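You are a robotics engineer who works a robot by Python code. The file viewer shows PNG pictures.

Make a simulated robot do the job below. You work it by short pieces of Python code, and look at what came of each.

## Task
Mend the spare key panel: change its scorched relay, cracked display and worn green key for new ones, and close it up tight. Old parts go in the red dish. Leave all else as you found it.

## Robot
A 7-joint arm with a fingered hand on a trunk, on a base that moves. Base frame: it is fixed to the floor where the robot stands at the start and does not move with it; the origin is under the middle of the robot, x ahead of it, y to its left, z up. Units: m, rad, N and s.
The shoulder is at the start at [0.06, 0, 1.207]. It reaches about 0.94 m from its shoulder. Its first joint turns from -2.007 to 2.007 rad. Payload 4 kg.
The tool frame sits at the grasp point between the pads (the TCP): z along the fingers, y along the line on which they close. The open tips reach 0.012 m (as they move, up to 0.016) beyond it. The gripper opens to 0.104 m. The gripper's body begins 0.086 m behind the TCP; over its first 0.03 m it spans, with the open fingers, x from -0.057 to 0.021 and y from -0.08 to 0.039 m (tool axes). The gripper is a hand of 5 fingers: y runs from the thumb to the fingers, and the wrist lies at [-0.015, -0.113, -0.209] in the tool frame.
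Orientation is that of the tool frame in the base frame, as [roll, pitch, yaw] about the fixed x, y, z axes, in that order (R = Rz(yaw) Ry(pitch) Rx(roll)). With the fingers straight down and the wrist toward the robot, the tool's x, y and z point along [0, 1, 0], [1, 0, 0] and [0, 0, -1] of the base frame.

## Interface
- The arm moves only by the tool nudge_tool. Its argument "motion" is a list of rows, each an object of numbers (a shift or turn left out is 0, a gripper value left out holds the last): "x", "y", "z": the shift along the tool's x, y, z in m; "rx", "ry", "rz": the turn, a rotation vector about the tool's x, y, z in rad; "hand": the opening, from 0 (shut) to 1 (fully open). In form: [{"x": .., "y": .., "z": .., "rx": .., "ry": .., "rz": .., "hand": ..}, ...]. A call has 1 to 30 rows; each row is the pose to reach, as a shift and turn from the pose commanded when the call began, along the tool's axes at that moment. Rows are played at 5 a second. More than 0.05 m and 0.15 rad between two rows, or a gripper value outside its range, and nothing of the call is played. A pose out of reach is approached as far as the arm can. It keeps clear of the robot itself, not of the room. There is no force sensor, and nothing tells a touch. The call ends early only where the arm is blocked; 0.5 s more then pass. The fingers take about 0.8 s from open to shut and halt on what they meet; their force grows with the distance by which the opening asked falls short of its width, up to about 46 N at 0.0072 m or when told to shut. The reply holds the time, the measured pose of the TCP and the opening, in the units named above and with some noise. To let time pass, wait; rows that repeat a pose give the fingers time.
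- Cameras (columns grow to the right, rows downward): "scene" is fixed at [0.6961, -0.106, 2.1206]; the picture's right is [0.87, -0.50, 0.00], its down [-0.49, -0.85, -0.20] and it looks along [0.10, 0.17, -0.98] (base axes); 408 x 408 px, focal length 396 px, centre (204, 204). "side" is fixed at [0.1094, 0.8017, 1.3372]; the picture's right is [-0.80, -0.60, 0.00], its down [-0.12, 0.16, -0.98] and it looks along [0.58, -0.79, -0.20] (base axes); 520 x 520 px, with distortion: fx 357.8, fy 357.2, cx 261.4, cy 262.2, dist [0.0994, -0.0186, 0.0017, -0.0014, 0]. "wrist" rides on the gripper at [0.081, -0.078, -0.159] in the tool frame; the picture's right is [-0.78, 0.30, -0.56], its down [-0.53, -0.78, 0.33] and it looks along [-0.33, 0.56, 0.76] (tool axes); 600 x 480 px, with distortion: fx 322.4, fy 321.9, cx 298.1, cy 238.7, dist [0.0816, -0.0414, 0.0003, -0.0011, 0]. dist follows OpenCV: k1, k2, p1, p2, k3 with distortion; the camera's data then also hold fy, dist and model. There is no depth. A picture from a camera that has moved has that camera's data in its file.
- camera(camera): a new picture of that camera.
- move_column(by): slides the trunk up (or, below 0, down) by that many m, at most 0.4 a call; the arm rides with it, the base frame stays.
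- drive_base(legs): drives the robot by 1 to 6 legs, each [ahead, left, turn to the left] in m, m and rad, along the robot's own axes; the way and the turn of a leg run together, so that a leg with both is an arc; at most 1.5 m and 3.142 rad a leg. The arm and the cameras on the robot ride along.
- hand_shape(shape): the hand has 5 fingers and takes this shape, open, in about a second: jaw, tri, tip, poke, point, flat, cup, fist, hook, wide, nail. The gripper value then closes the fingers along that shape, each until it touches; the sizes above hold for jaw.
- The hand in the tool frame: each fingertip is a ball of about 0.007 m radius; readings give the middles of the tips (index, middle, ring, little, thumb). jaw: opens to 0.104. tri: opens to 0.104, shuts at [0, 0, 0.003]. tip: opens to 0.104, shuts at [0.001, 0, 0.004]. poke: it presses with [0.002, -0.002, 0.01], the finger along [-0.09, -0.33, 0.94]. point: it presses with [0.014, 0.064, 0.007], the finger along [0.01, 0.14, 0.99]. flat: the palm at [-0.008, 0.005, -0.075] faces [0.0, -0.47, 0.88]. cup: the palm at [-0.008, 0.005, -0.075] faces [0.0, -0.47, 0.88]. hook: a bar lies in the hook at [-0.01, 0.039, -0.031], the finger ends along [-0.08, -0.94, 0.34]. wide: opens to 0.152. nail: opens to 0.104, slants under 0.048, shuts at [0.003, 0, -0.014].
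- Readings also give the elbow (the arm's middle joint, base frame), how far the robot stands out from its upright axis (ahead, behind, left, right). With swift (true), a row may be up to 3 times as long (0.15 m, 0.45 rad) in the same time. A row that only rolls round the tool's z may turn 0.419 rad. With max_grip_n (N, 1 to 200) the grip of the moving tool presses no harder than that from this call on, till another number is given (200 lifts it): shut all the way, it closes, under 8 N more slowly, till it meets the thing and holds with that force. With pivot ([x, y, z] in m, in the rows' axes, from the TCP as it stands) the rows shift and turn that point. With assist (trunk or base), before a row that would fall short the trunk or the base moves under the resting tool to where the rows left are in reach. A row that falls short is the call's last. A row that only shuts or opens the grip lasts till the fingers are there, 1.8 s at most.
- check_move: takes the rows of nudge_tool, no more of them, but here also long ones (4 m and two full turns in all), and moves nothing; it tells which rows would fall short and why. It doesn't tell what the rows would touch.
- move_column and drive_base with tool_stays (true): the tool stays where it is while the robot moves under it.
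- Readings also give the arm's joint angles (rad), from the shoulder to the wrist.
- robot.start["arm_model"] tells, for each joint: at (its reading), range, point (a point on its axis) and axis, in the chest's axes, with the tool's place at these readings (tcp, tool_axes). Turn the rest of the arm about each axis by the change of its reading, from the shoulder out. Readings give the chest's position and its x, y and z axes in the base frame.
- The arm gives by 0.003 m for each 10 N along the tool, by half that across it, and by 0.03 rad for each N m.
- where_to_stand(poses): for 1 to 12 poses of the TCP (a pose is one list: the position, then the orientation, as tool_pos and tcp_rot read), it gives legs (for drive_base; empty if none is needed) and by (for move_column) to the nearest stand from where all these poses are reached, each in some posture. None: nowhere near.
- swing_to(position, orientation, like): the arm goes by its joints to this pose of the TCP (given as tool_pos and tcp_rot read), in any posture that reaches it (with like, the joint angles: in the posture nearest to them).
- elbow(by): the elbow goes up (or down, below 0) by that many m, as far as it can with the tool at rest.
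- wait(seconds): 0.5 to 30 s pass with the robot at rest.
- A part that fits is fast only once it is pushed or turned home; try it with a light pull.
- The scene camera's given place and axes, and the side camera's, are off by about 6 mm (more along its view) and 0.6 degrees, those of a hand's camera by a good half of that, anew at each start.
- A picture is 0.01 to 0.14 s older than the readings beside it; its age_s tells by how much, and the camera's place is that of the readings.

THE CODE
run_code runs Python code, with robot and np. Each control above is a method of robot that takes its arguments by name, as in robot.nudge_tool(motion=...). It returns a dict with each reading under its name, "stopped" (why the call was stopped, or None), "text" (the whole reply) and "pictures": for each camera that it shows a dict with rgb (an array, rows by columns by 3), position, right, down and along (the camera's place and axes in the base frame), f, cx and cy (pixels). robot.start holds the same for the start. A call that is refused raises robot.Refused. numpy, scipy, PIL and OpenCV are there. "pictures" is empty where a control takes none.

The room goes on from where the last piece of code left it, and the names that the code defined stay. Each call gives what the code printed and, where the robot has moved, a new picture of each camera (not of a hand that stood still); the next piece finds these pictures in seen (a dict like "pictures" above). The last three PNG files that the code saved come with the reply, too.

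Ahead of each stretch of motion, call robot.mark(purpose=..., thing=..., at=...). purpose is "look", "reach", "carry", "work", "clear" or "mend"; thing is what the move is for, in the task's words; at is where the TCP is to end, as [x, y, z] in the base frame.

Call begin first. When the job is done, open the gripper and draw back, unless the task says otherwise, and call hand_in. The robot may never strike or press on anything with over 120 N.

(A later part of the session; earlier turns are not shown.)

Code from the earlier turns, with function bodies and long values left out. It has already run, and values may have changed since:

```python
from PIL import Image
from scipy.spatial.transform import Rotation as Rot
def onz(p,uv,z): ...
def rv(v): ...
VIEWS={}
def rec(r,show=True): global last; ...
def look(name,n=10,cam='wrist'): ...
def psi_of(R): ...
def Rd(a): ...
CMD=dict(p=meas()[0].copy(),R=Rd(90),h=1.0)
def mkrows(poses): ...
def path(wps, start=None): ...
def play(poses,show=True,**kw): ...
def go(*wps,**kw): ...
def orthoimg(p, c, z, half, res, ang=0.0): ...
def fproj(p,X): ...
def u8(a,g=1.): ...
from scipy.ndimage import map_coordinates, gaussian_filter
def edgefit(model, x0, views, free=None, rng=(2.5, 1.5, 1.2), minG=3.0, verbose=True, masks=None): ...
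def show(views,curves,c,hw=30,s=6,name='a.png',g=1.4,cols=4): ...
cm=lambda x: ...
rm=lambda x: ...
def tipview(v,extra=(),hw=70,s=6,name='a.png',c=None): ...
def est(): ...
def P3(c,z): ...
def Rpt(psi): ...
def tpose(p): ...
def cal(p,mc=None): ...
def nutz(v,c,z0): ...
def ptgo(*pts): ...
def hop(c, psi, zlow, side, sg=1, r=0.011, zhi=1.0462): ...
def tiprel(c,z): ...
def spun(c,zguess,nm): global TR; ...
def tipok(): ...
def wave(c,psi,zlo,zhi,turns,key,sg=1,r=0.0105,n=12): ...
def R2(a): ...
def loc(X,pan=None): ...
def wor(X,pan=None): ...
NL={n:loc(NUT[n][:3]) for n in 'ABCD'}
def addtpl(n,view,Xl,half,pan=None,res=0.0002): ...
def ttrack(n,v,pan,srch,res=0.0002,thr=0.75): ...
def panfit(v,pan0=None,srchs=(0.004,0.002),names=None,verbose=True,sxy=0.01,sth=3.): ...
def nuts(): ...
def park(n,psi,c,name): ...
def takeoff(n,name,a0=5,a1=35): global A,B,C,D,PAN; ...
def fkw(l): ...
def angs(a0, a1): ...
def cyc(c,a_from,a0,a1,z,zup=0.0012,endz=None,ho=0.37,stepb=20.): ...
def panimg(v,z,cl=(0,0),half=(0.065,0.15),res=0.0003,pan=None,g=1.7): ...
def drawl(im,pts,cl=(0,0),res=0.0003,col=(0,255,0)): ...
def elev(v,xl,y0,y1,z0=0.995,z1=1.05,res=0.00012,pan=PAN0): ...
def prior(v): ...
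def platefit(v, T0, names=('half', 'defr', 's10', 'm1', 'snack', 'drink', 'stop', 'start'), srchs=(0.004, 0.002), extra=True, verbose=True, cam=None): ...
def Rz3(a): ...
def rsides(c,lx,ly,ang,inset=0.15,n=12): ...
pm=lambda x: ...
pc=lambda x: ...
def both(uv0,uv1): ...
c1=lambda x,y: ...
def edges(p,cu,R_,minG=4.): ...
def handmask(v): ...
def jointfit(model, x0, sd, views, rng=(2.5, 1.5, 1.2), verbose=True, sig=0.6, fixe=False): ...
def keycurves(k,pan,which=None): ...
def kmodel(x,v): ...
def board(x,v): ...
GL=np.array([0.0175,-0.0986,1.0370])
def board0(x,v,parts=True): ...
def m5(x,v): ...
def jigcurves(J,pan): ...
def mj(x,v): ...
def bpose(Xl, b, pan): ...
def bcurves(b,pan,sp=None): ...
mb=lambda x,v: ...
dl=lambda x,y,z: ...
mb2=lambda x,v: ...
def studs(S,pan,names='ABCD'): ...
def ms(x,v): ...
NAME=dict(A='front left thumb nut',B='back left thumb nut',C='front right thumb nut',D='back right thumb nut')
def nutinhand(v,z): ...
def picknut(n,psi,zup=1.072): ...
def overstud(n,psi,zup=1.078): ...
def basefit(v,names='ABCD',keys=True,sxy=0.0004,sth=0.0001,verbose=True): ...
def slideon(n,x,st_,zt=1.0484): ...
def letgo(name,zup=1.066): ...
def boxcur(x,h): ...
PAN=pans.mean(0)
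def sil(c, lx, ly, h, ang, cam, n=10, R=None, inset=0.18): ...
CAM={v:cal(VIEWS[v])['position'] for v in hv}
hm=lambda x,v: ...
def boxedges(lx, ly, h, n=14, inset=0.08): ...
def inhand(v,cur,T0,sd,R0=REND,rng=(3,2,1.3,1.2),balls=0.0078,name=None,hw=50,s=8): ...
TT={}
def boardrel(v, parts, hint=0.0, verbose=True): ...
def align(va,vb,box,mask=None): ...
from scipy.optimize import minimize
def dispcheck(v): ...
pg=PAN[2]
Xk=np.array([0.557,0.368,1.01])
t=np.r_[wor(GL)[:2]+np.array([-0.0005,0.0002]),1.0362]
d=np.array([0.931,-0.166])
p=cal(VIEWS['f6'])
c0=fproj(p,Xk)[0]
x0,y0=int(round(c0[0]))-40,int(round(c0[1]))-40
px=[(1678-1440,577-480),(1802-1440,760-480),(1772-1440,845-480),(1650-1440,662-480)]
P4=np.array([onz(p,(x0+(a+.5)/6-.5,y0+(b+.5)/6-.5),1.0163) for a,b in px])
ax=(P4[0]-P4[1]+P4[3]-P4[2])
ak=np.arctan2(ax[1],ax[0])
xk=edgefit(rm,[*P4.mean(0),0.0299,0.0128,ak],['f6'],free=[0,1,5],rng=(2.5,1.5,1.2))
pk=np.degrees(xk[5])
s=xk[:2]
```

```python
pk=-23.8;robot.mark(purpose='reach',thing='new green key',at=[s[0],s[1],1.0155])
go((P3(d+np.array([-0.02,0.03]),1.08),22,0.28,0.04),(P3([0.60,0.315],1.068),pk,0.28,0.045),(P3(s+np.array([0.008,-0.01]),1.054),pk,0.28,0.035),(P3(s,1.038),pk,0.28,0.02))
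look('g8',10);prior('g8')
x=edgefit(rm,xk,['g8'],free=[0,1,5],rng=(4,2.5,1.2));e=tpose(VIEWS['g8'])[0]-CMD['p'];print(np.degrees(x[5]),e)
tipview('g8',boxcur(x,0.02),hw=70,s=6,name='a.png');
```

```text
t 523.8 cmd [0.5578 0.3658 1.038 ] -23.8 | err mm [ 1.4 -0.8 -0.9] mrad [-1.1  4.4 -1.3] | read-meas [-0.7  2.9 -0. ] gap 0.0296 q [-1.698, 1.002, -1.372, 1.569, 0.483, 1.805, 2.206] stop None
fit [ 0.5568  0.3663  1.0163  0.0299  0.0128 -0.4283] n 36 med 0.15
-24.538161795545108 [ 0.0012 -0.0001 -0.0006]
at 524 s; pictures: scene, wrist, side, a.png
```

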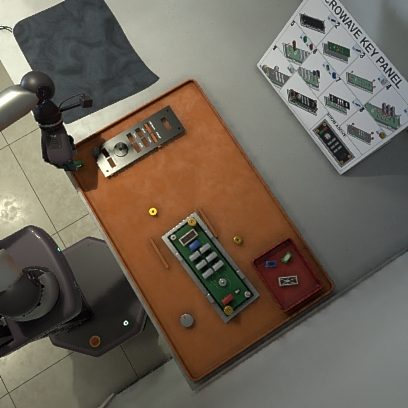

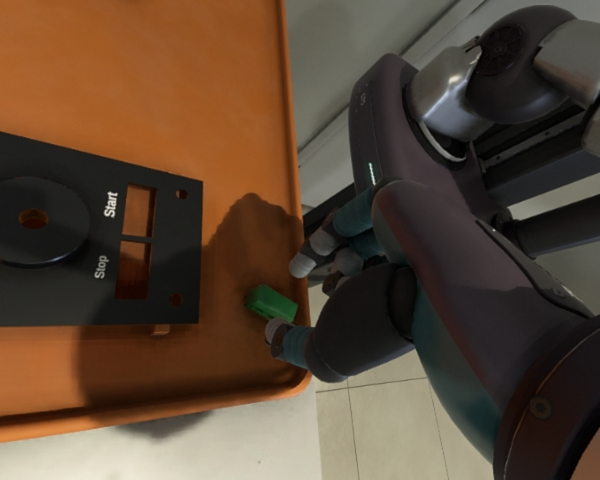

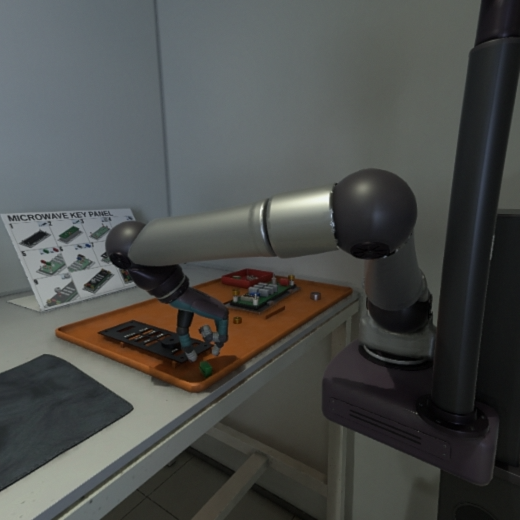

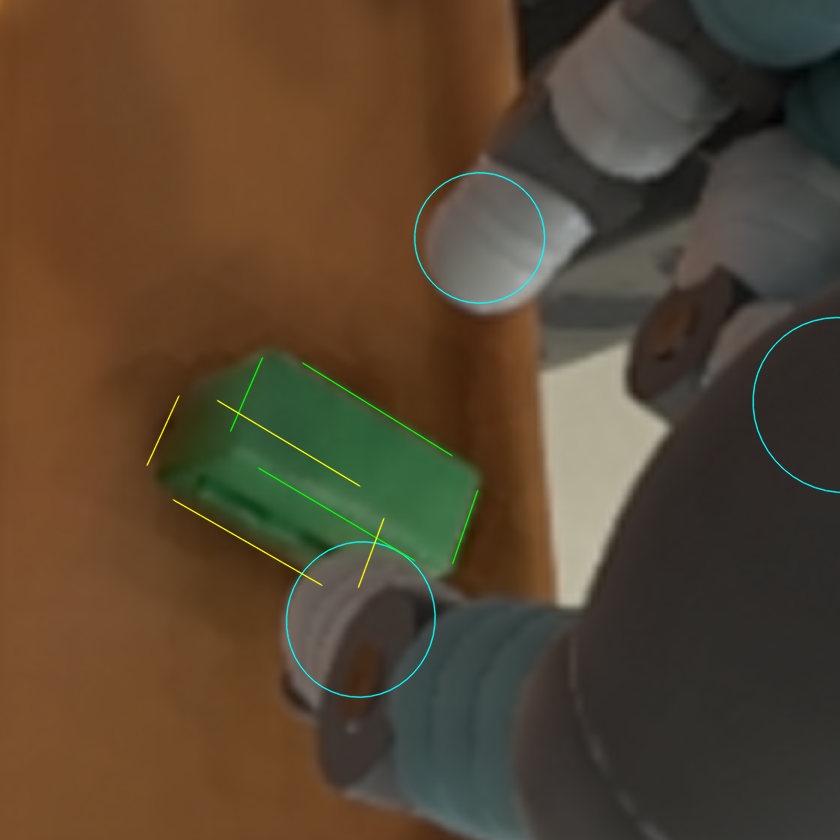

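```python
for v in['g8','f6','f5']:CAM[v]=cal(VIEWS[v])['position']
km=lambda x,v:sil(np.r_[x[:2],x[2]],x[3],x[4],x[6],x[5],CAM[v],n=12,inset=0.12)
K=jointfit(km,[0.5565,0.3658,1.0148,0.0299,0.013,np.radians(-24.3),0.018],[0.002,0.002,0.002,0.0005,0.0005,0.03,0.002],['g8','f6'],rng=(2.5,1.5,1.2));print(np.degrees(K[5]))
Image.fromarray(np.hstack([show([v],km(K,v),[K[:3]-[0,0,0.008]],hw=40,s=8,name=None,g=2) for v in['g8','f6']])).save('a.png')
print(tpose(VIEWS['g8'])[0]-CMD['p'])
```

```text
joint [ 555.2   365.45 1014.38   29.62   12.25 -410.91   18.89] n [43, 62] med 0.08
-23.543463403143832
[ 0.0013 -0.0004 -0.0006]
at 524 s; pictures: a.png
```

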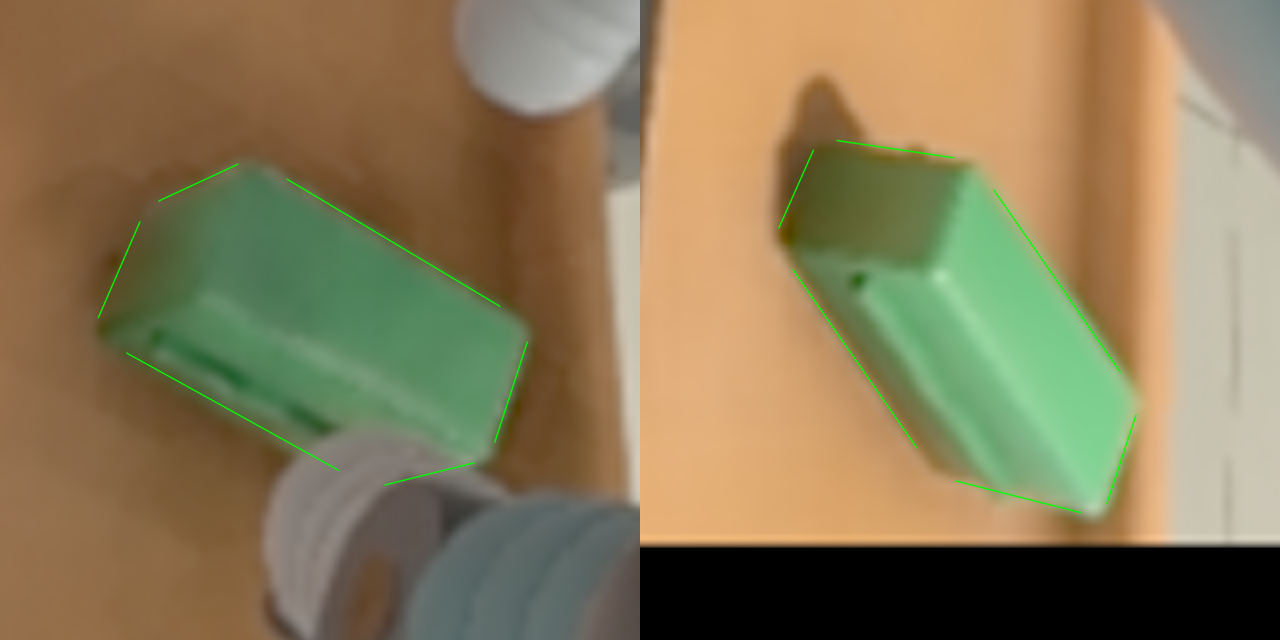

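```python
pk=-23.6;t=np.array([0.5544,0.3657,1.0150])
go((t+[0,0,0.010],pk,0.26,0.014),(t+[0,0,0.003],pk,0.25,0.007),(t,pk,0.24,0.003),(None,None,0.0),max_grip_n=14)
look('g9',8);prior('g9')
assert last['finger_gap']>0.004
c=wor(GL);robot.mark(purpose='carry',thing='new green key',at=[c[0],c[1],1.037])
go((t+[0,0,0.016],None,None,0.008),(t+[0.008,-0.012,0.055],-21,None,0.02),(P3([0.62,0.24],1.088),-10,None,0.04),(P3(c[:2]+np.array([-0.004,0.02]),1.085),pg,None,0.04),(P3(c[:2]+np.array([0,0.002]),1.076),pg,None,0.012),(P3(c,1.058),pg,None,0.009),(None,None,None))
look('g10',14);prior('g10');print(basefit('g10'))
Image.fromarray(np.hstack([tipview(v,hw=55,s=6,name=None) for v in ['g2','g9','g10']])).save('a.png')
```

```text
t 526.0 cmd [0.5544 0.3657 1.015 ] -23.6 | err mm [ 0.9 -0.4 -0.6] mrad [-1.3  3.5  2.6] | read-meas [-0.2  2.  -0.8] gap 0.0061 q [-1.703, 1.028, -1.344, 1.599, 0.51, 1.759, 2.211] stop None
t 531.9 cmd [ 0.7684 -0.1741  1.058 ] 7.3 | err mm [ 1.3 -1.2 -1. ] mrad [-8.3 -0.9 -0.2] | read-meas [-1.5  2.2  0.3] gap 0.0047 q [-0.353, 0.731, -1.068, 1.562, 0.133, 0.768, 0.918] stop None
joint [738.58 -78.5    7.28] n [73] med 0.32
[ 0.7386 -0.0785  7.2846]
at 532 s; pictures: scene, wrist, side, a.png
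```

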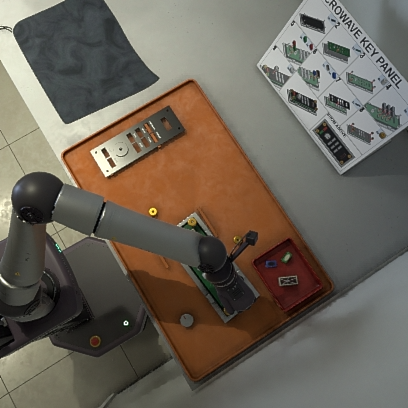

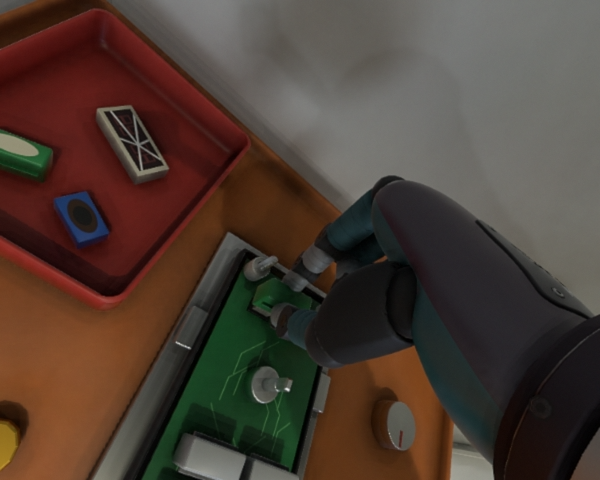

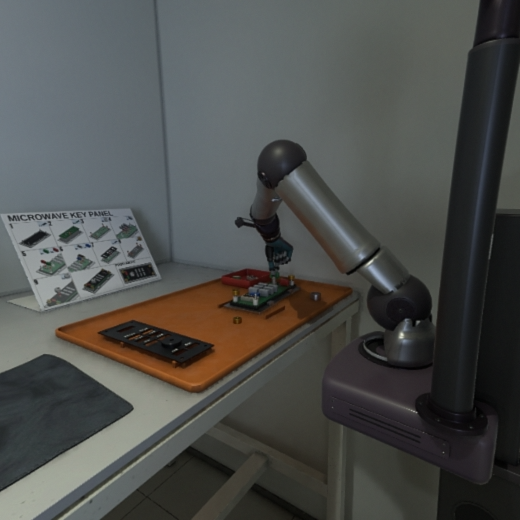

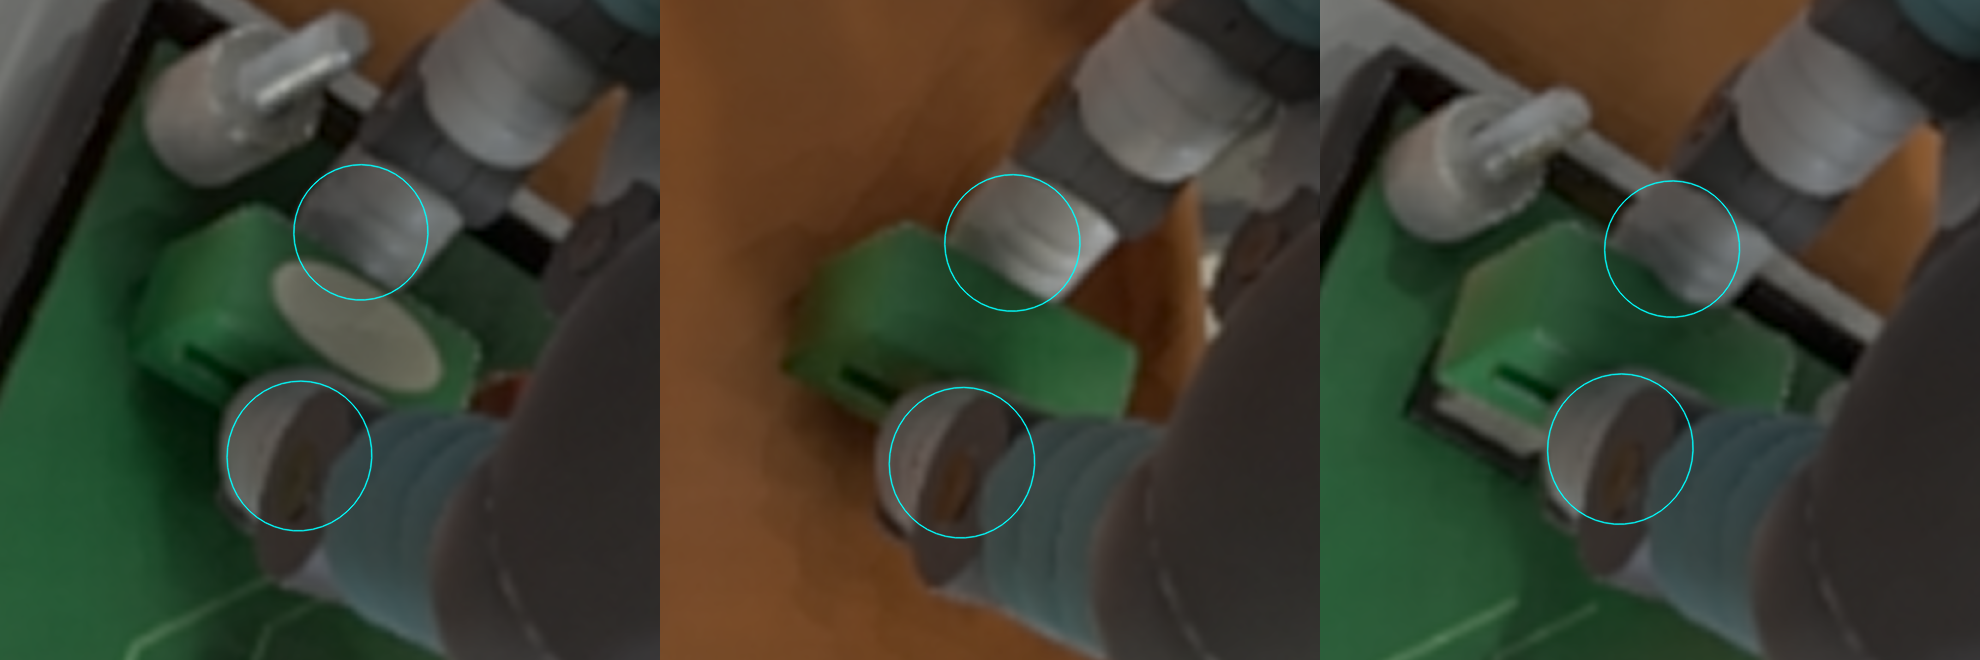

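```python
E3=boxedges(0.0297,0.0125,0.0185,n=16);RK=np.diag([1.,-1,-1])
kc=[E3['ty-'],E3['tx-'][:11],E3['bx+'],E3['by+'][8:],E3['v+-']]
ims=[]
for v,T0 in(('g2',[0,0,0.0005,0,0,0]),('g9',[0,-0.0005,0.0003,0,0,0]),('g10',[0,-0.0005,0.0003,-0.05,0,0])):
    TT[v],im=inhand(v,kc,T0,[0.002,0.002,0.0007,0.08,0.08,0.05],R0=RK,hw=42,s=7,rng=(2.5,1.5,1.2));ims.append(im)
    tp,R=tpose(VIEWS[v]);M=R@rv(TT[v][3:])@RK;top=tp+R@TT[v][:3];print('   top',loc(top),'bottom',loc(top+M@[0,0,-0.0185]),'yaw',np.degrees(np.arctan2(M[1,0],M[0,0])),VIEWS[v]['st']['fingertips'][0],VIEWS[v]['st']['fingertips'][4])
Image.fromarray(np.hstack(ims)).save('a.png')
CAM['g5']=cal(VIEWS['g5'])['position']
sm=lambda x,v:[wor(cu) for cu in rsides([x[0],x[1],1.0175],x[2],x[3],0)][1:3]
print([np.round(cu.mean(0),4) for cu in rsides([0,0,0],0.018,0.01,0)])
Image.fromarray(u8(np.hstack([orthoimg(cal(VIEWS['g5']),wor(GL)[:2],z,(0.016,0.012),0.00005,np.radians(PAN[2])) for z in(1.0175,1.0195,1.025)]),2.2)).save('b.png')
```

```text
g2 in hand mm [ 0.02 -0.24  0.01] deg [ 2.4   1.28 -0.26] n 54 med 0.11
   top [ 0.0176 -0.0987  1.0378] bottom [ 0.0179 -0.0979  1.0193] yaw 7.481812336049125 [0.0011, 0.0115, 0.0044] [-0.0004, -0.0133, 0.0035]
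g9 in hand mm [ 0.07 -1.72  0.19] deg [ 2.25  0.69 -2.38] n 50 med 0.17
   top [-0.1247  0.4651  1.0141] bottom [-0.1242  0.4656  0.9956] yaw -21.084386725972305 [0.0018, 0.0097, 0.004] [-0.0006, -0.014, 0.0029]
g10 in hand mm [-0.23 -1.67  0.41] deg [-6.82  3.56 -3.77] n 43 med 0.16
   top [ 0.0179 -0.0979  1.057 ] bottom [ 0.0192 -0.1002  1.0387] yaw 11.240068153265536 [0.0013, 0.0094, 0.0046] [0.0003, -0.0131, 0.0024]
[array([0.   , 0.005, 0.   ]), array([-0.009,  0.   ,  0.   ]), array([-0.   , -0.005,  0.   ]), array([ 0.009, -0.   ,  0.   ])]
at 532 s; pictures: a.png, b.png
```

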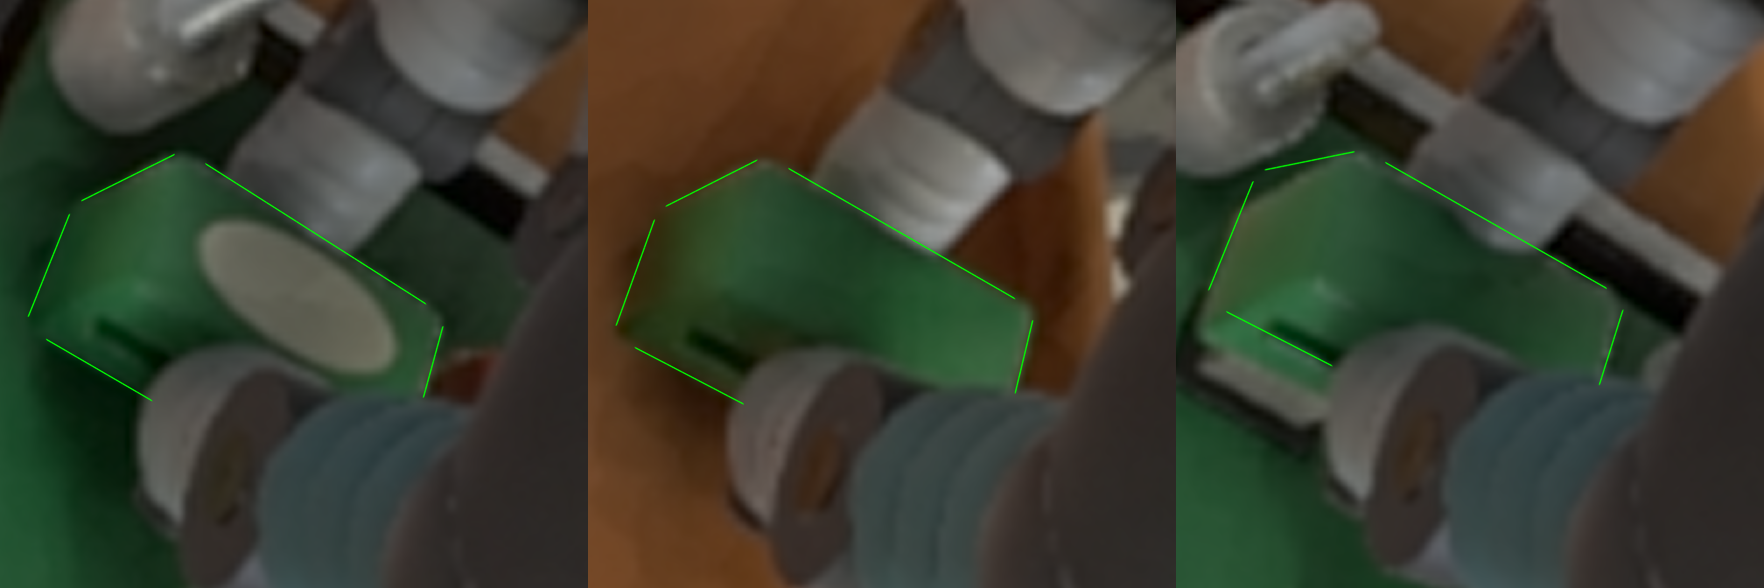

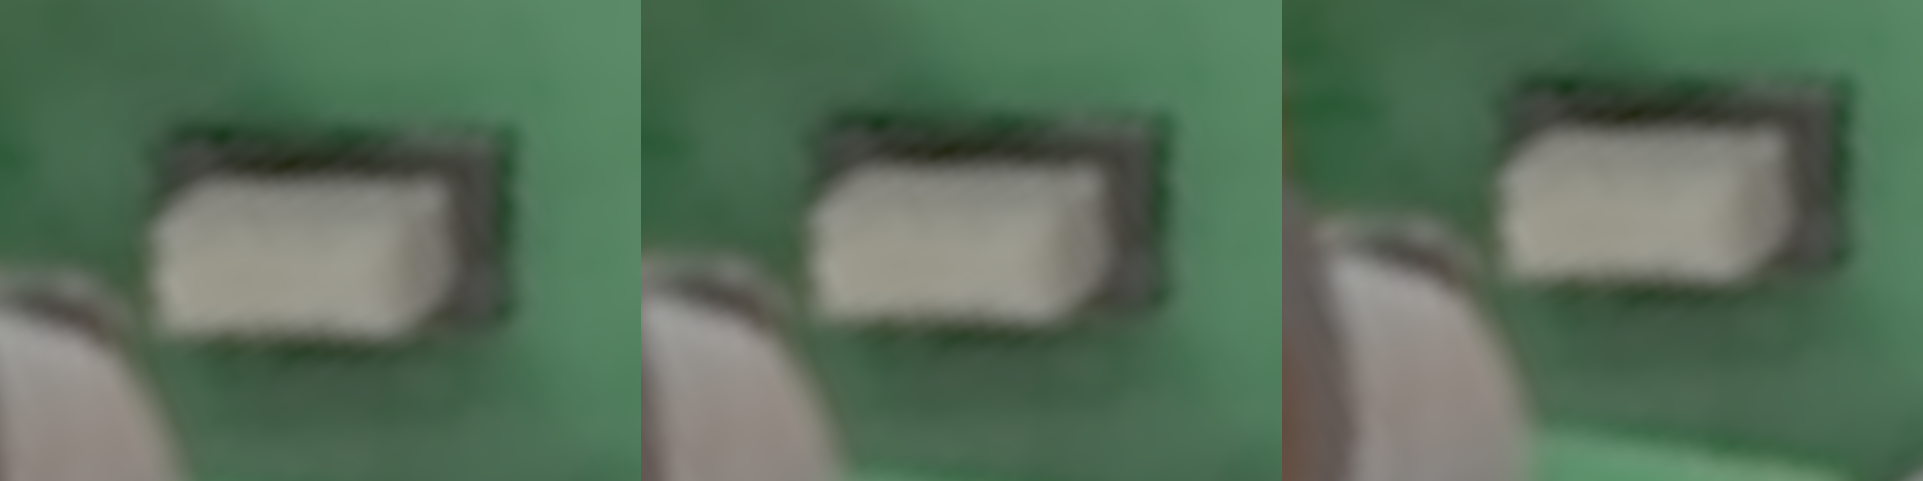

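```python
ims=[]
for T0 in([0,-0.0015,0.0003,0.12,0.02,-0.05],[0,-0.001,0.0003,0.16,0.04,-0.03]):
    v='g10';TT[v],im=inhand(v,kc,T0,[0.002,0.002,0.0007,0.08,0.08,0.05],R0=RK,hw=42,s=9,rng=(2,1.5,1.2));ims.append(im)
    tp,R=tpose(VIEWS[v]);M=R@rv(TT[v][3:])@RK;top=tp+R@TT[v][:3];print('   top',loc(top),'bottom',loc(top+M@[0,0,-0.0185]),'yaw',np.degrees(np.arctan2(M[1,0],M[0,0])))
Image.fromarray(np.hstack(ims)).save('a.png')
print(tp-CMD['p'])
```

```text
g10 in hand mm [ 0.37 -1.61 -0.31] deg [ 4.73  1.7  -3.65] n 54 med 0.16
   top [ 0.0185 -0.098   1.0577] bottom [ 0.019  -0.0966  1.0393] yaw 10.819700491665985
g10 in hand mm [ 0.32 -1.55 -0.25] deg [ 4.91  1.8  -3.56] n 54 med 0.15
   top [ 0.0185 -0.098   1.0577] bottom [ 0.019  -0.0966  1.0392] yaw 10.726748237169001
[ 0.0008 -0.0009 -0.0006]
at 532 s; pictures: a.png
```

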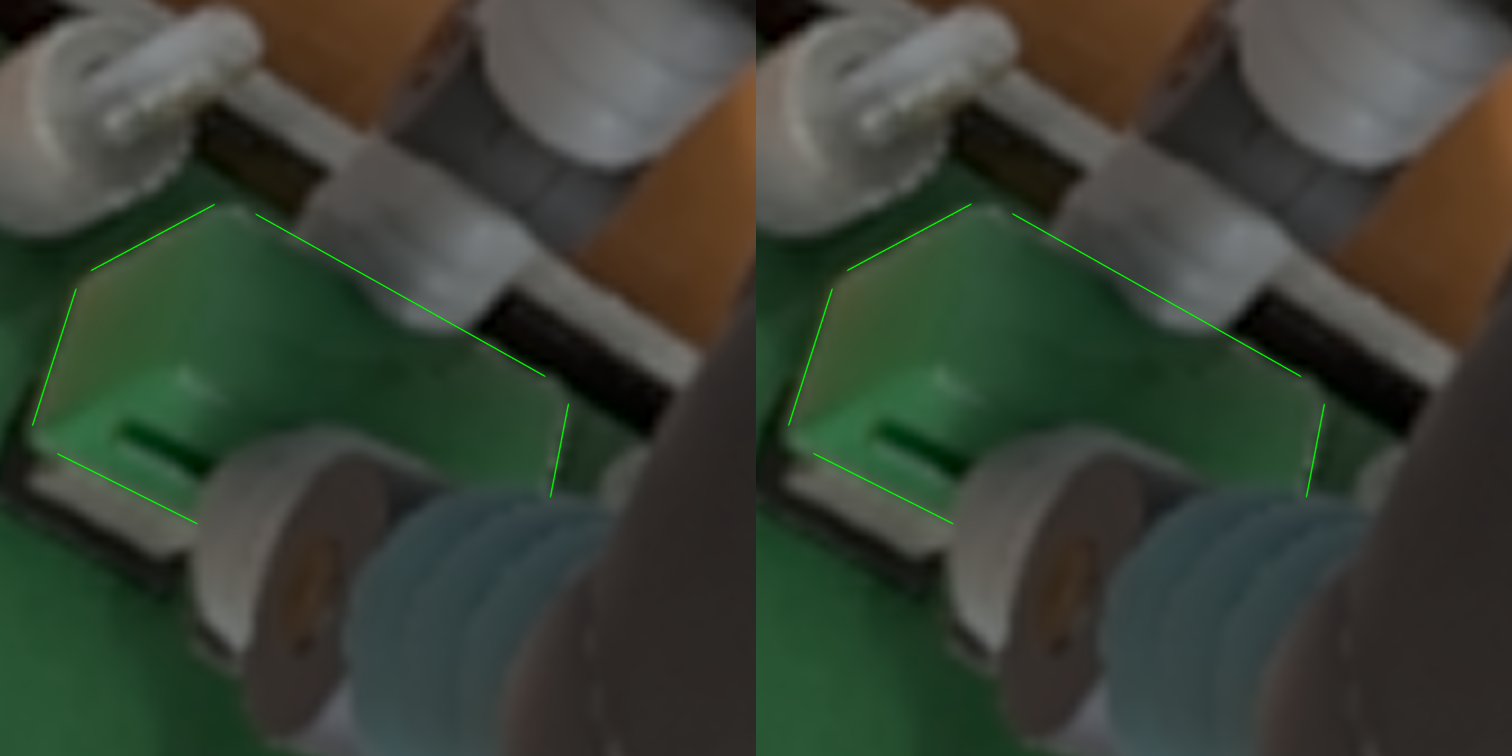

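```python
def ortho_shift(va,vb,cl,z,half):
    A=orthoimg(cal(VIEWS[va]),wor([*cl,0])[:2],z,half,0.0001,np.radians(PAN[2])).mean(2);B=orthoimg(cal(VIEWS[vb]),wor([*cl,0])[:2],z,half,0.0001,np.radians(PAN[2])).mean(2)
    from scipy.ndimage import gaussian_filter as gf
    A=gf(A,2)-gf(A,15);B=gf(B,2)-gf(B,15);m=25;ys,xs=np.mgrid[m:A.shape[0]-m,m:A.shape[1]-m];a=A[ys,xs]
    f=lambda y:-np.corrcoef(a.ravel(),map_coordinates(B,[ys+y[1],xs+y[0]],order=1).ravel())[0,1]
    r=minimize(f,[0,0],method='Nelder-Mead',options=dict(initial_simplex=[[0,0],[4,0],[0,4]],xatol=0.05));return np.round([r.x[0]*0.1,-r.x[1]*0.1,-r.fun],2)
for vb in['g2','g4','g5','g10']:
    prior(vb) if 'e' not in VIEWS[vb] else None
    print(vb,'traces',ortho_shift('g1',vb,(0.02,-0.062),1.0175,(0.011,0.014)),'jig corner',ortho_shift('g1',vb,(0.052,-0.14),1.002,(0.012,0.012)))
Image.fromarray(u8(np.hstack([orthoimg(cal(VIEWS[v]),wor(GL)[:2],1.0175,(0.016,0.012),0.00005,np.radians(PAN[2])) for v in('g5','g10','g4')]),2.2)).save('b.png')
```

```text
g2 traces [-0.18  0.08  0.98] jig corner [-0.24 -0.38  0.98]
g4 traces [ 0.21 -0.48  0.97] jig corner [ 0.18 -0.65  0.98]
g5 traces [-0.01  0.06  0.97] jig corner [-0.51  0.57  0.97]
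g10 traces [-0.21  0.35  0.97] jig corner [-0.64  0.68  0.98]
at 532 s; pictures: b.png
```

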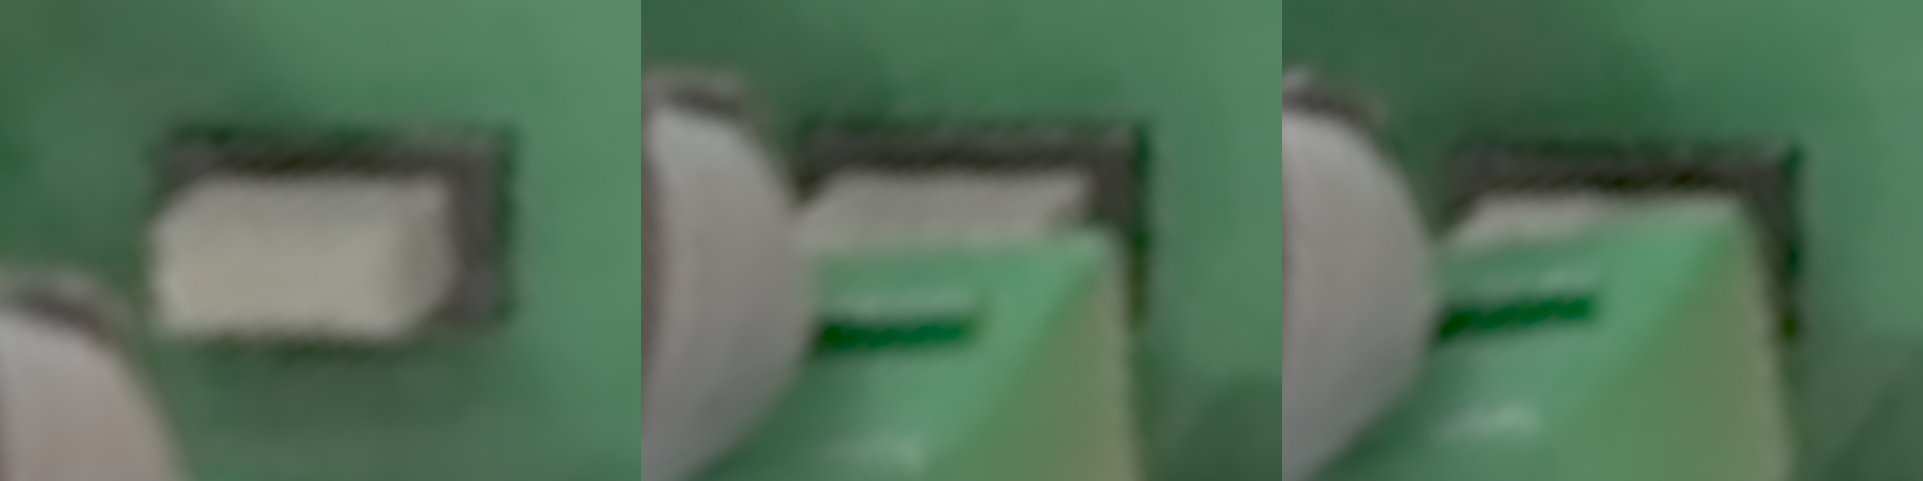

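```python
v='g10';tp,Rm_=tpose(VIEWS[v]);T=TT[v];eR=Rm_@CMD['R'].T;e=tp-CMD['p']
tp2,R2_=tpose(VIEWS['g2']);Mt=R2_@rv(TT['g2'][3:])@RK      # seated key's apparent attitude
Rn=rv(-0.5*Rot.from_matrix(eR).as_rotvec())@Mt@(rv(T[3:])@RK).T
bt=T[:3]+rv(T[3:])@RK@[0,0,-0.0185]
tgt=wor([0.0179,-0.0976,1.0193]);pn=tgt-Rn@bt-np.r_[e[:2]*0.7,0];print(pn,psi_of(Rn),np.degrees(Rot.from_matrix(Rn@CMD['R'].T).as_rotvec()))
robot.mark(purpose='work',thing='new green key',at=[pn[0],pn[1],1.036])
go((pn+[0,0,0.0095],Rn,None,0.004),(None,None,None))
def keycheck(v,T0):
    prior(v);pan=basefit(v,verbose=False);print('dz',est()-CMD['p'],pan,'traces',ortho_shift('g2',v,(0.02,-0.062),1.0175,(0.011,0.014)))
    T,im=inhand(v,kc,T0,[0.002,0.002,0.0007,0.08,0.08,0.05],R0=RK,hw=42,s=9,rng=(2,1.5,1.2));TT[v]=T
    tp,R=tpose(VIEWS[v]);M=R@rv(T[3:])@RK;top=tp+R@T[:3];print('   top',loc(top),'bottom',loc(top+M@[0,0,-0.0185]),'yaw',np.degrees(np.arctan2(M[1,0],M[0,0])));return im
look('g11',14);im=keycheck('g11',TT['g10']);Image.fromarray(im).save('a.png')
```

```text
[ 0.7676 -0.175   1.0376] 3.9408319543427353 [-2.2175  0.4836 -3.3026]
t 533.0 cmd [ 0.7676 -0.175   1.0471] 3.9 | err mm [-0.1  0.4 -0.4] mrad [-4.1  2.2  2.5] | read-meas [-0.7  0.4 -0.8] gap 0.0047 q [-0.382, 0.787, -1.096, 1.566, 0.127, 0.775, 0.991] stop None
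dz [-0.0002 -0.0002 -0.0005] [ 0.7383 -0.0788  7.2177] traces [-0.16 -0.13  0.96]
g11 in hand mm [ 0.49 -1.75 -0.47] deg [ 4.96  1.35 -3.68] n 54 med 0.07
   top [ 0.0175 -0.0974  1.0472] bottom [ 0.0176 -0.0966  1.0287] yaw 7.752145370696627
at 533 s; pictures: scene, wrist, side, a.png
```

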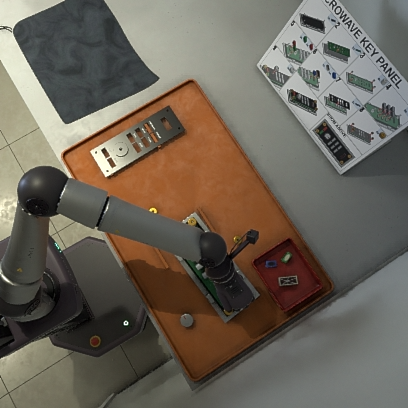

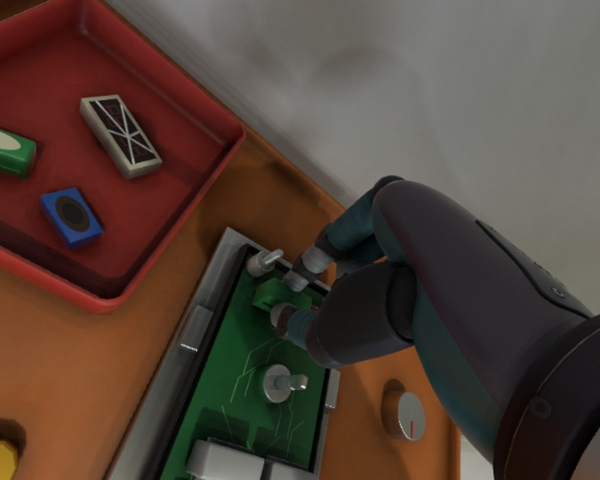

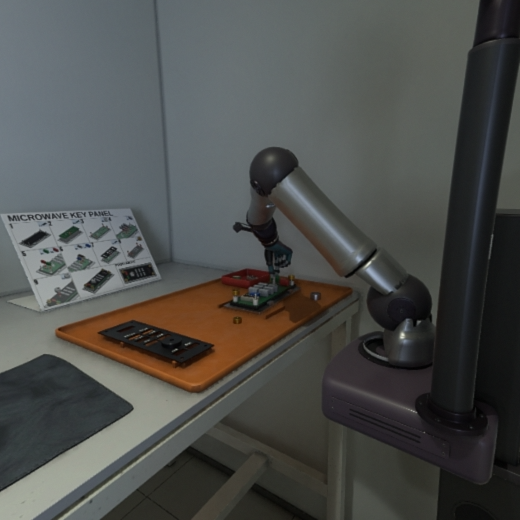

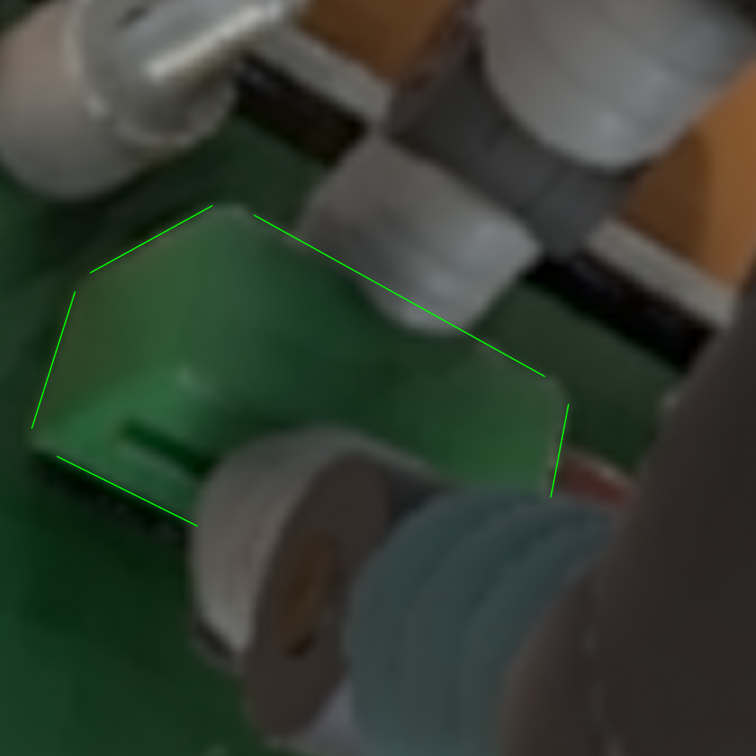

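```python
t=CMD['p']+dl(0.0001,-0.0013,0)
go((P3(t,1.0445),None,None,0.0026),(P3(t,1.0345),None,None,0.002),(None,None,None))
look('g12',14);im=keycheck('g12',TT['g11'])
Image.fromarray(np.hstack([tipview(v,hw=70,s=6,name=None) for v in ['g2','g12']])).save('a.png')
```

```text
t 534.7 cmd [ 0.7679 -0.1763  1.0345] 3.9 | err mm [0.6 0.6 3. ] mrad [-3.8  0.5  4. ] | read-meas [-0.7  1.4 -1.1] gap 0.0047 q [-0.372, 0.803, -1.086, 1.573, 0.134, 0.754, 0.997] stop None
dz [0.0005 0.0006 0.0028] [ 0.7384 -0.0786  7.2431] traces [0.35 0.29 0.94]
g12 in hand mm [ 0.04 -1.72 -0.4 ] deg [ 4.33  2.03 -3.43] n 51 med 0.07
   top [ 0.0177 -0.0984  1.0376] bottom [ 0.0181 -0.0977  1.0191] yaw 7.595067852570623
at 535 s; pictures: scene, wrist, side, a.png
```

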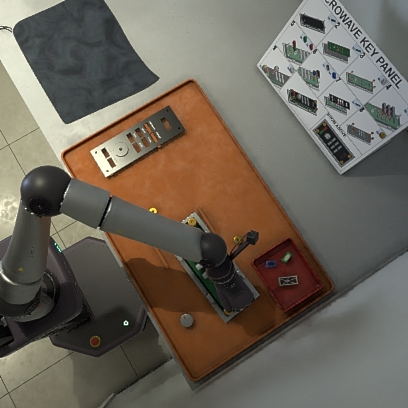

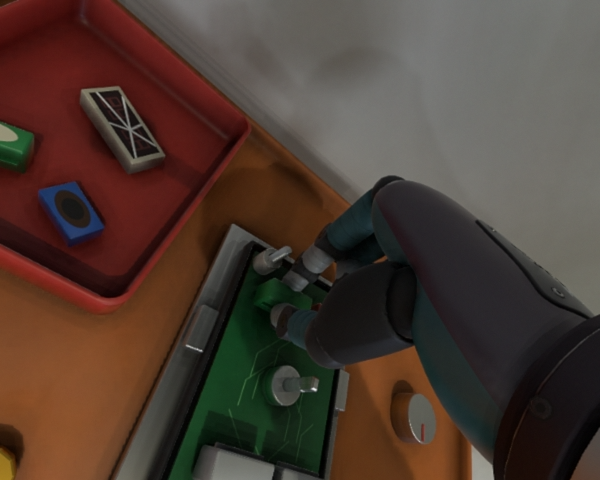

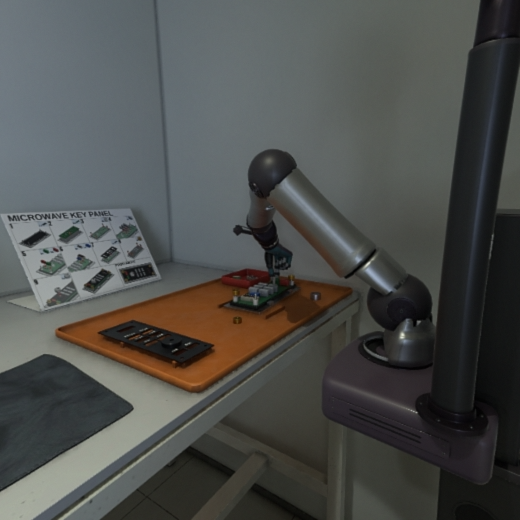

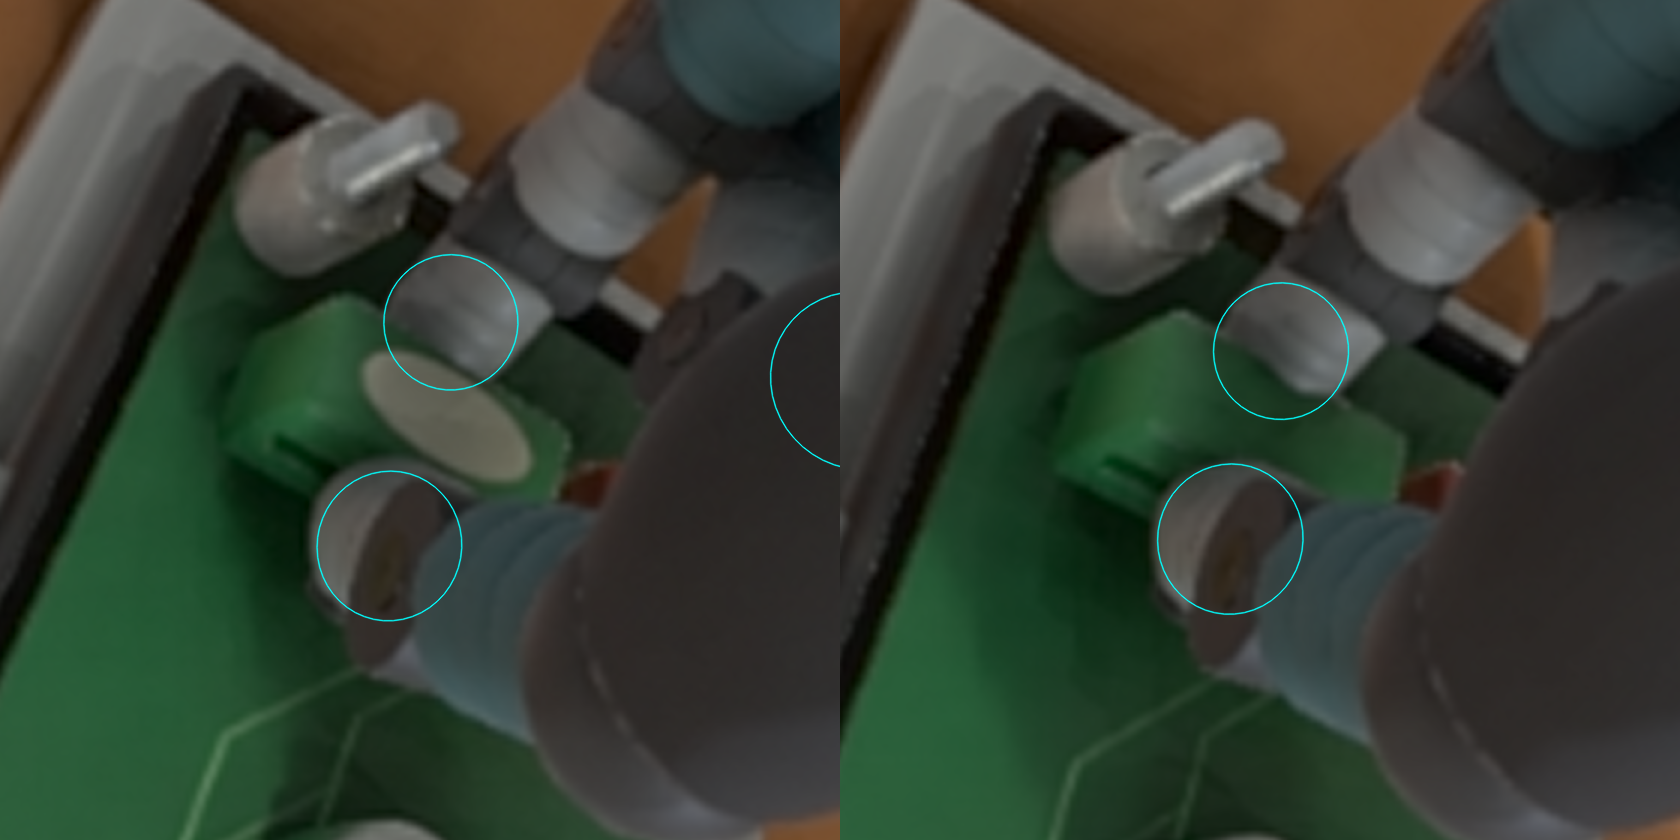

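```python
go((P3(t,1.032),None,None,0.0013),(None,None,None))
look('g13',12);im=keycheck('g13',TT['g12'])
go((P3(t,1.0425),None,None,0.0035),(None,None,None))
look('g14',12);im=keycheck('g14',TT['g13'])
Image.fromarray(np.hstack([tipview(v,hw=100,s=4,name=None) for v in ['g13','g14']])).save('a.png')
```

```text
t 535.5 cmd [ 0.7679 -0.1763  1.032 ] 3.9 | err mm [0.7 0.5 5.2] mrad [-5.4 -0.9  4. ] | read-meas [-0.7  1.5 -1.1] gap 0.0048 q [-0.372, 0.805, -1.086, 1.573, 0.134, 0.752, 0.998] stop None
dz [0.0005 0.0005 0.0049] [ 0.7384 -0.0786  7.2517] traces [0.42 0.29 0.94]
g13 in hand mm [-0.01 -1.71 -0.6 ] deg [ 4.32  1.81 -3.39] n 53 med 0.07
   top [ 0.0177 -0.0985  1.0373] bottom [ 0.0181 -0.0979  1.0188] yaw 7.557630570474909
t 536.7 cmd [ 0.7679 -0.1763  1.0425] 3.9 | err mm [ 1.6 -0.7  0.1] mrad [-3.4  3.4  3.1] | read-meas [ 0.1  2.7 -1.3] gap 0.0047 q [-0.375, 0.796, -1.091, 1.566, 0.129, 0.768, 0.995] stop None
dz [ 0.0019 -0.0002 -0.0003] [ 0.7388 -0.0789  7.276 ] traces [-0.48 -1.18  0.93]
g14 in hand mm [ 0.25 -2.1  -0.43] deg [ 3.7   2.74 -3.23] n 52 med 0.07
   top [ 0.0187 -0.0984  1.0423] bottom [ 0.0193 -0.098   1.0238] yaw 7.358983803362369
at 537 s; pictures: scene, wrist, side, a.png
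```

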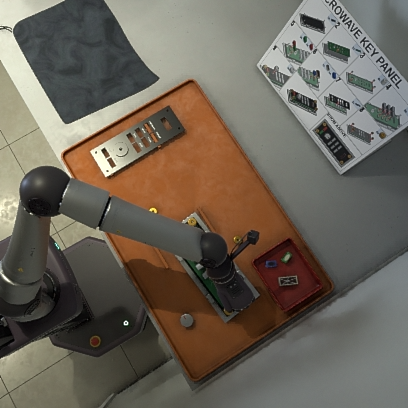

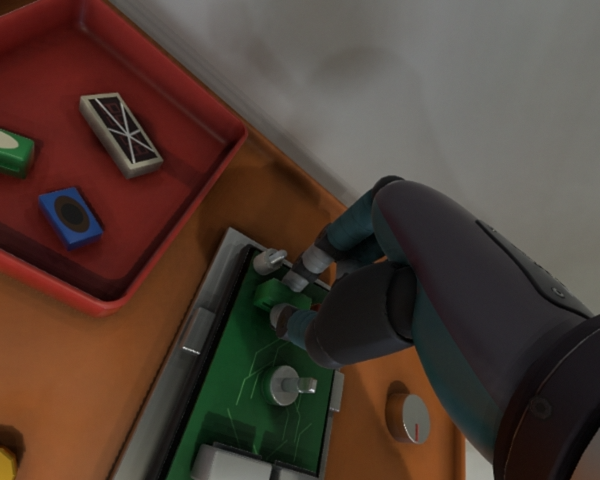

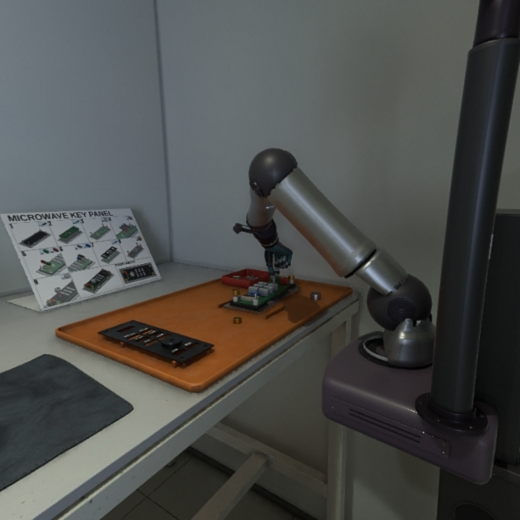

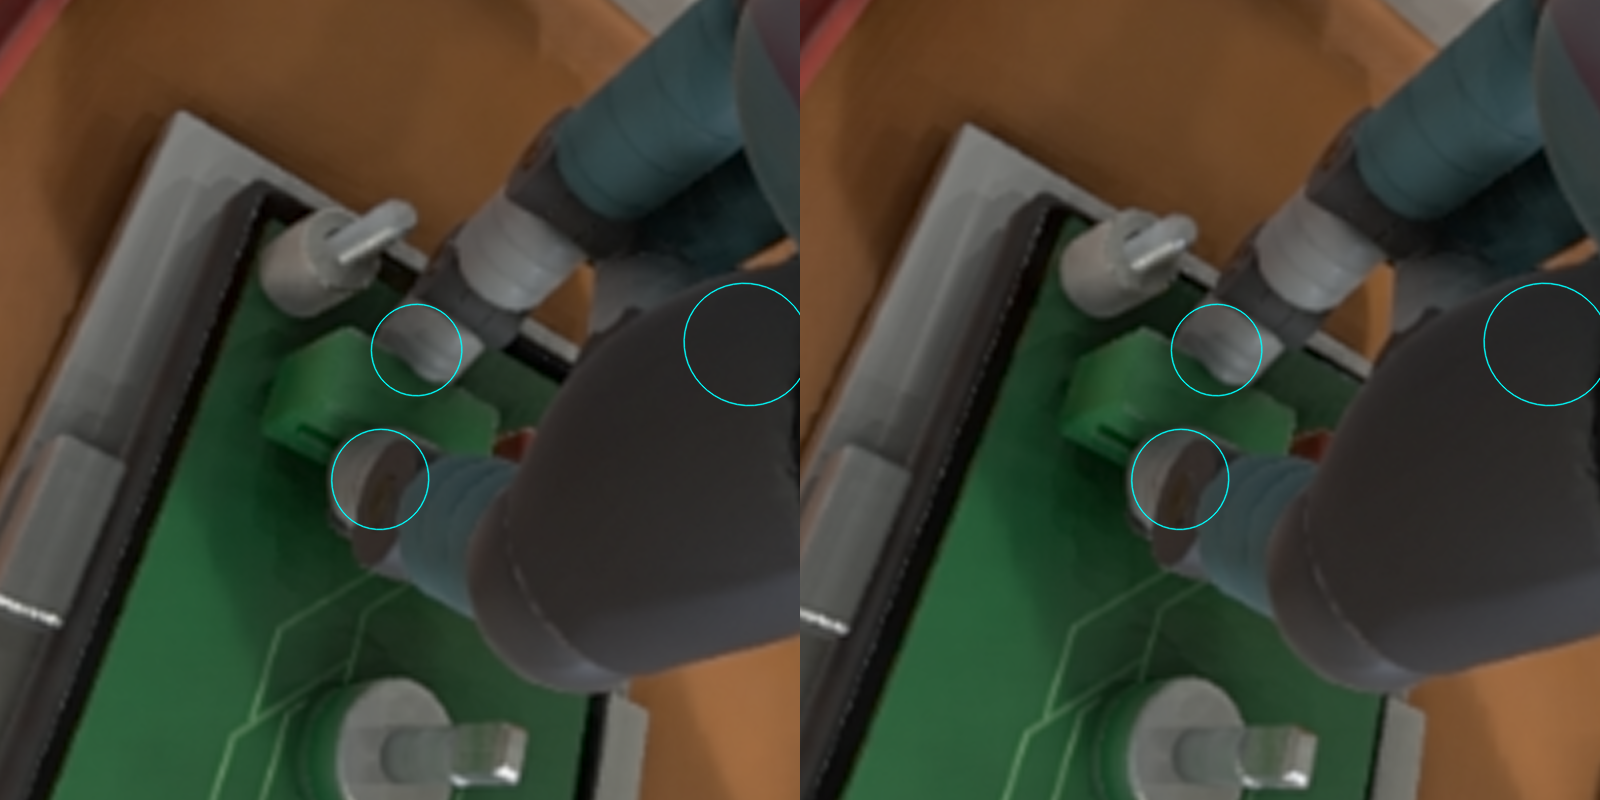

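```python
go((P3(t,1.0355),None,None,0.0036),show=False)
robot.mark(purpose='clear',thing='new green key',at=[t[0],t[1],1.072])
play([(P3(t,1.0372),CMD['R'],0.24)]+path([(P3(t,1.052),None,0.25,0.015),(P3(t+[-0.006,0,0],1.074),Rd(0),0.3,0.024)],start=(P3(t,1.0372),CMD['R'],0.24)))
look('g15',10);prior('g15')
c=wor(NL['C']);robot.mark(purpose='reach',thing=NAME['C'],at=[c[0],c[1],1.0487])
rec(robot.hand_shape(shape='tri'),False);CMD['h']=1.0
go((P3(c[:2]+np.array([0.006,0.004]),1.074),-60,0.42,0.03),(P3(c,1.062),-72,0.36,0.015))
look('k10',10);prior('k10');print(basefit('k10',names='ABD'))
x=edgefit(cm,[c[0],c[1],1.048,0.0113],['k10'],free=[0,1],rng=(4,2,1.2));print(c,tpose(VIEWS['k10'])[0]-CMD['p'])
Image.fromarray(np.hstack([tipview('g15',rsides(wor(GL),0.03,0.0128,np.radians(PAN[2])),hw=100,s=4,name=None),tipview('k10',cm(x),hw=100,s=4,name=None)])).save('a.png')
```

```text
t 538.9 cmd [ 0.7619 -0.1763  1.074 ] -0.0 | err mm [ 1.8  0.3 -0.1] mrad [-1.7  1.3 -1.4] | read-meas [-1.1  0.6 -0.2] gap 0.0306 q [-0.368, 0.75, -1.117, 1.513, 0.133, 0.888, 1.012] stop None
t 542.5 cmd [ 0.7212 -0.2024  1.062 ] -72.0 | err mm [ 1.1 -1.2 -0.4] mrad [-5.1  1.3  1.7] | read-meas [-1.   3.3  0.7] gap 0.0378 q [-0.066, 1.082, -1.227, 1.049, 0.372, 1.765, 1.885] stop None
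joint [738.9  -78.61   7.28] n [151] med 0.27
[ 0.7389 -0.0786  7.2797]
fit [ 0.7217 -0.2028  1.048   0.0113] n 42 med 0.19
[ 0.7212 -0.2024  1.0442] [ 0.0004 -0.0002  0.0003]
at 542 s; pictures: scene, wrist, side, a.png
```

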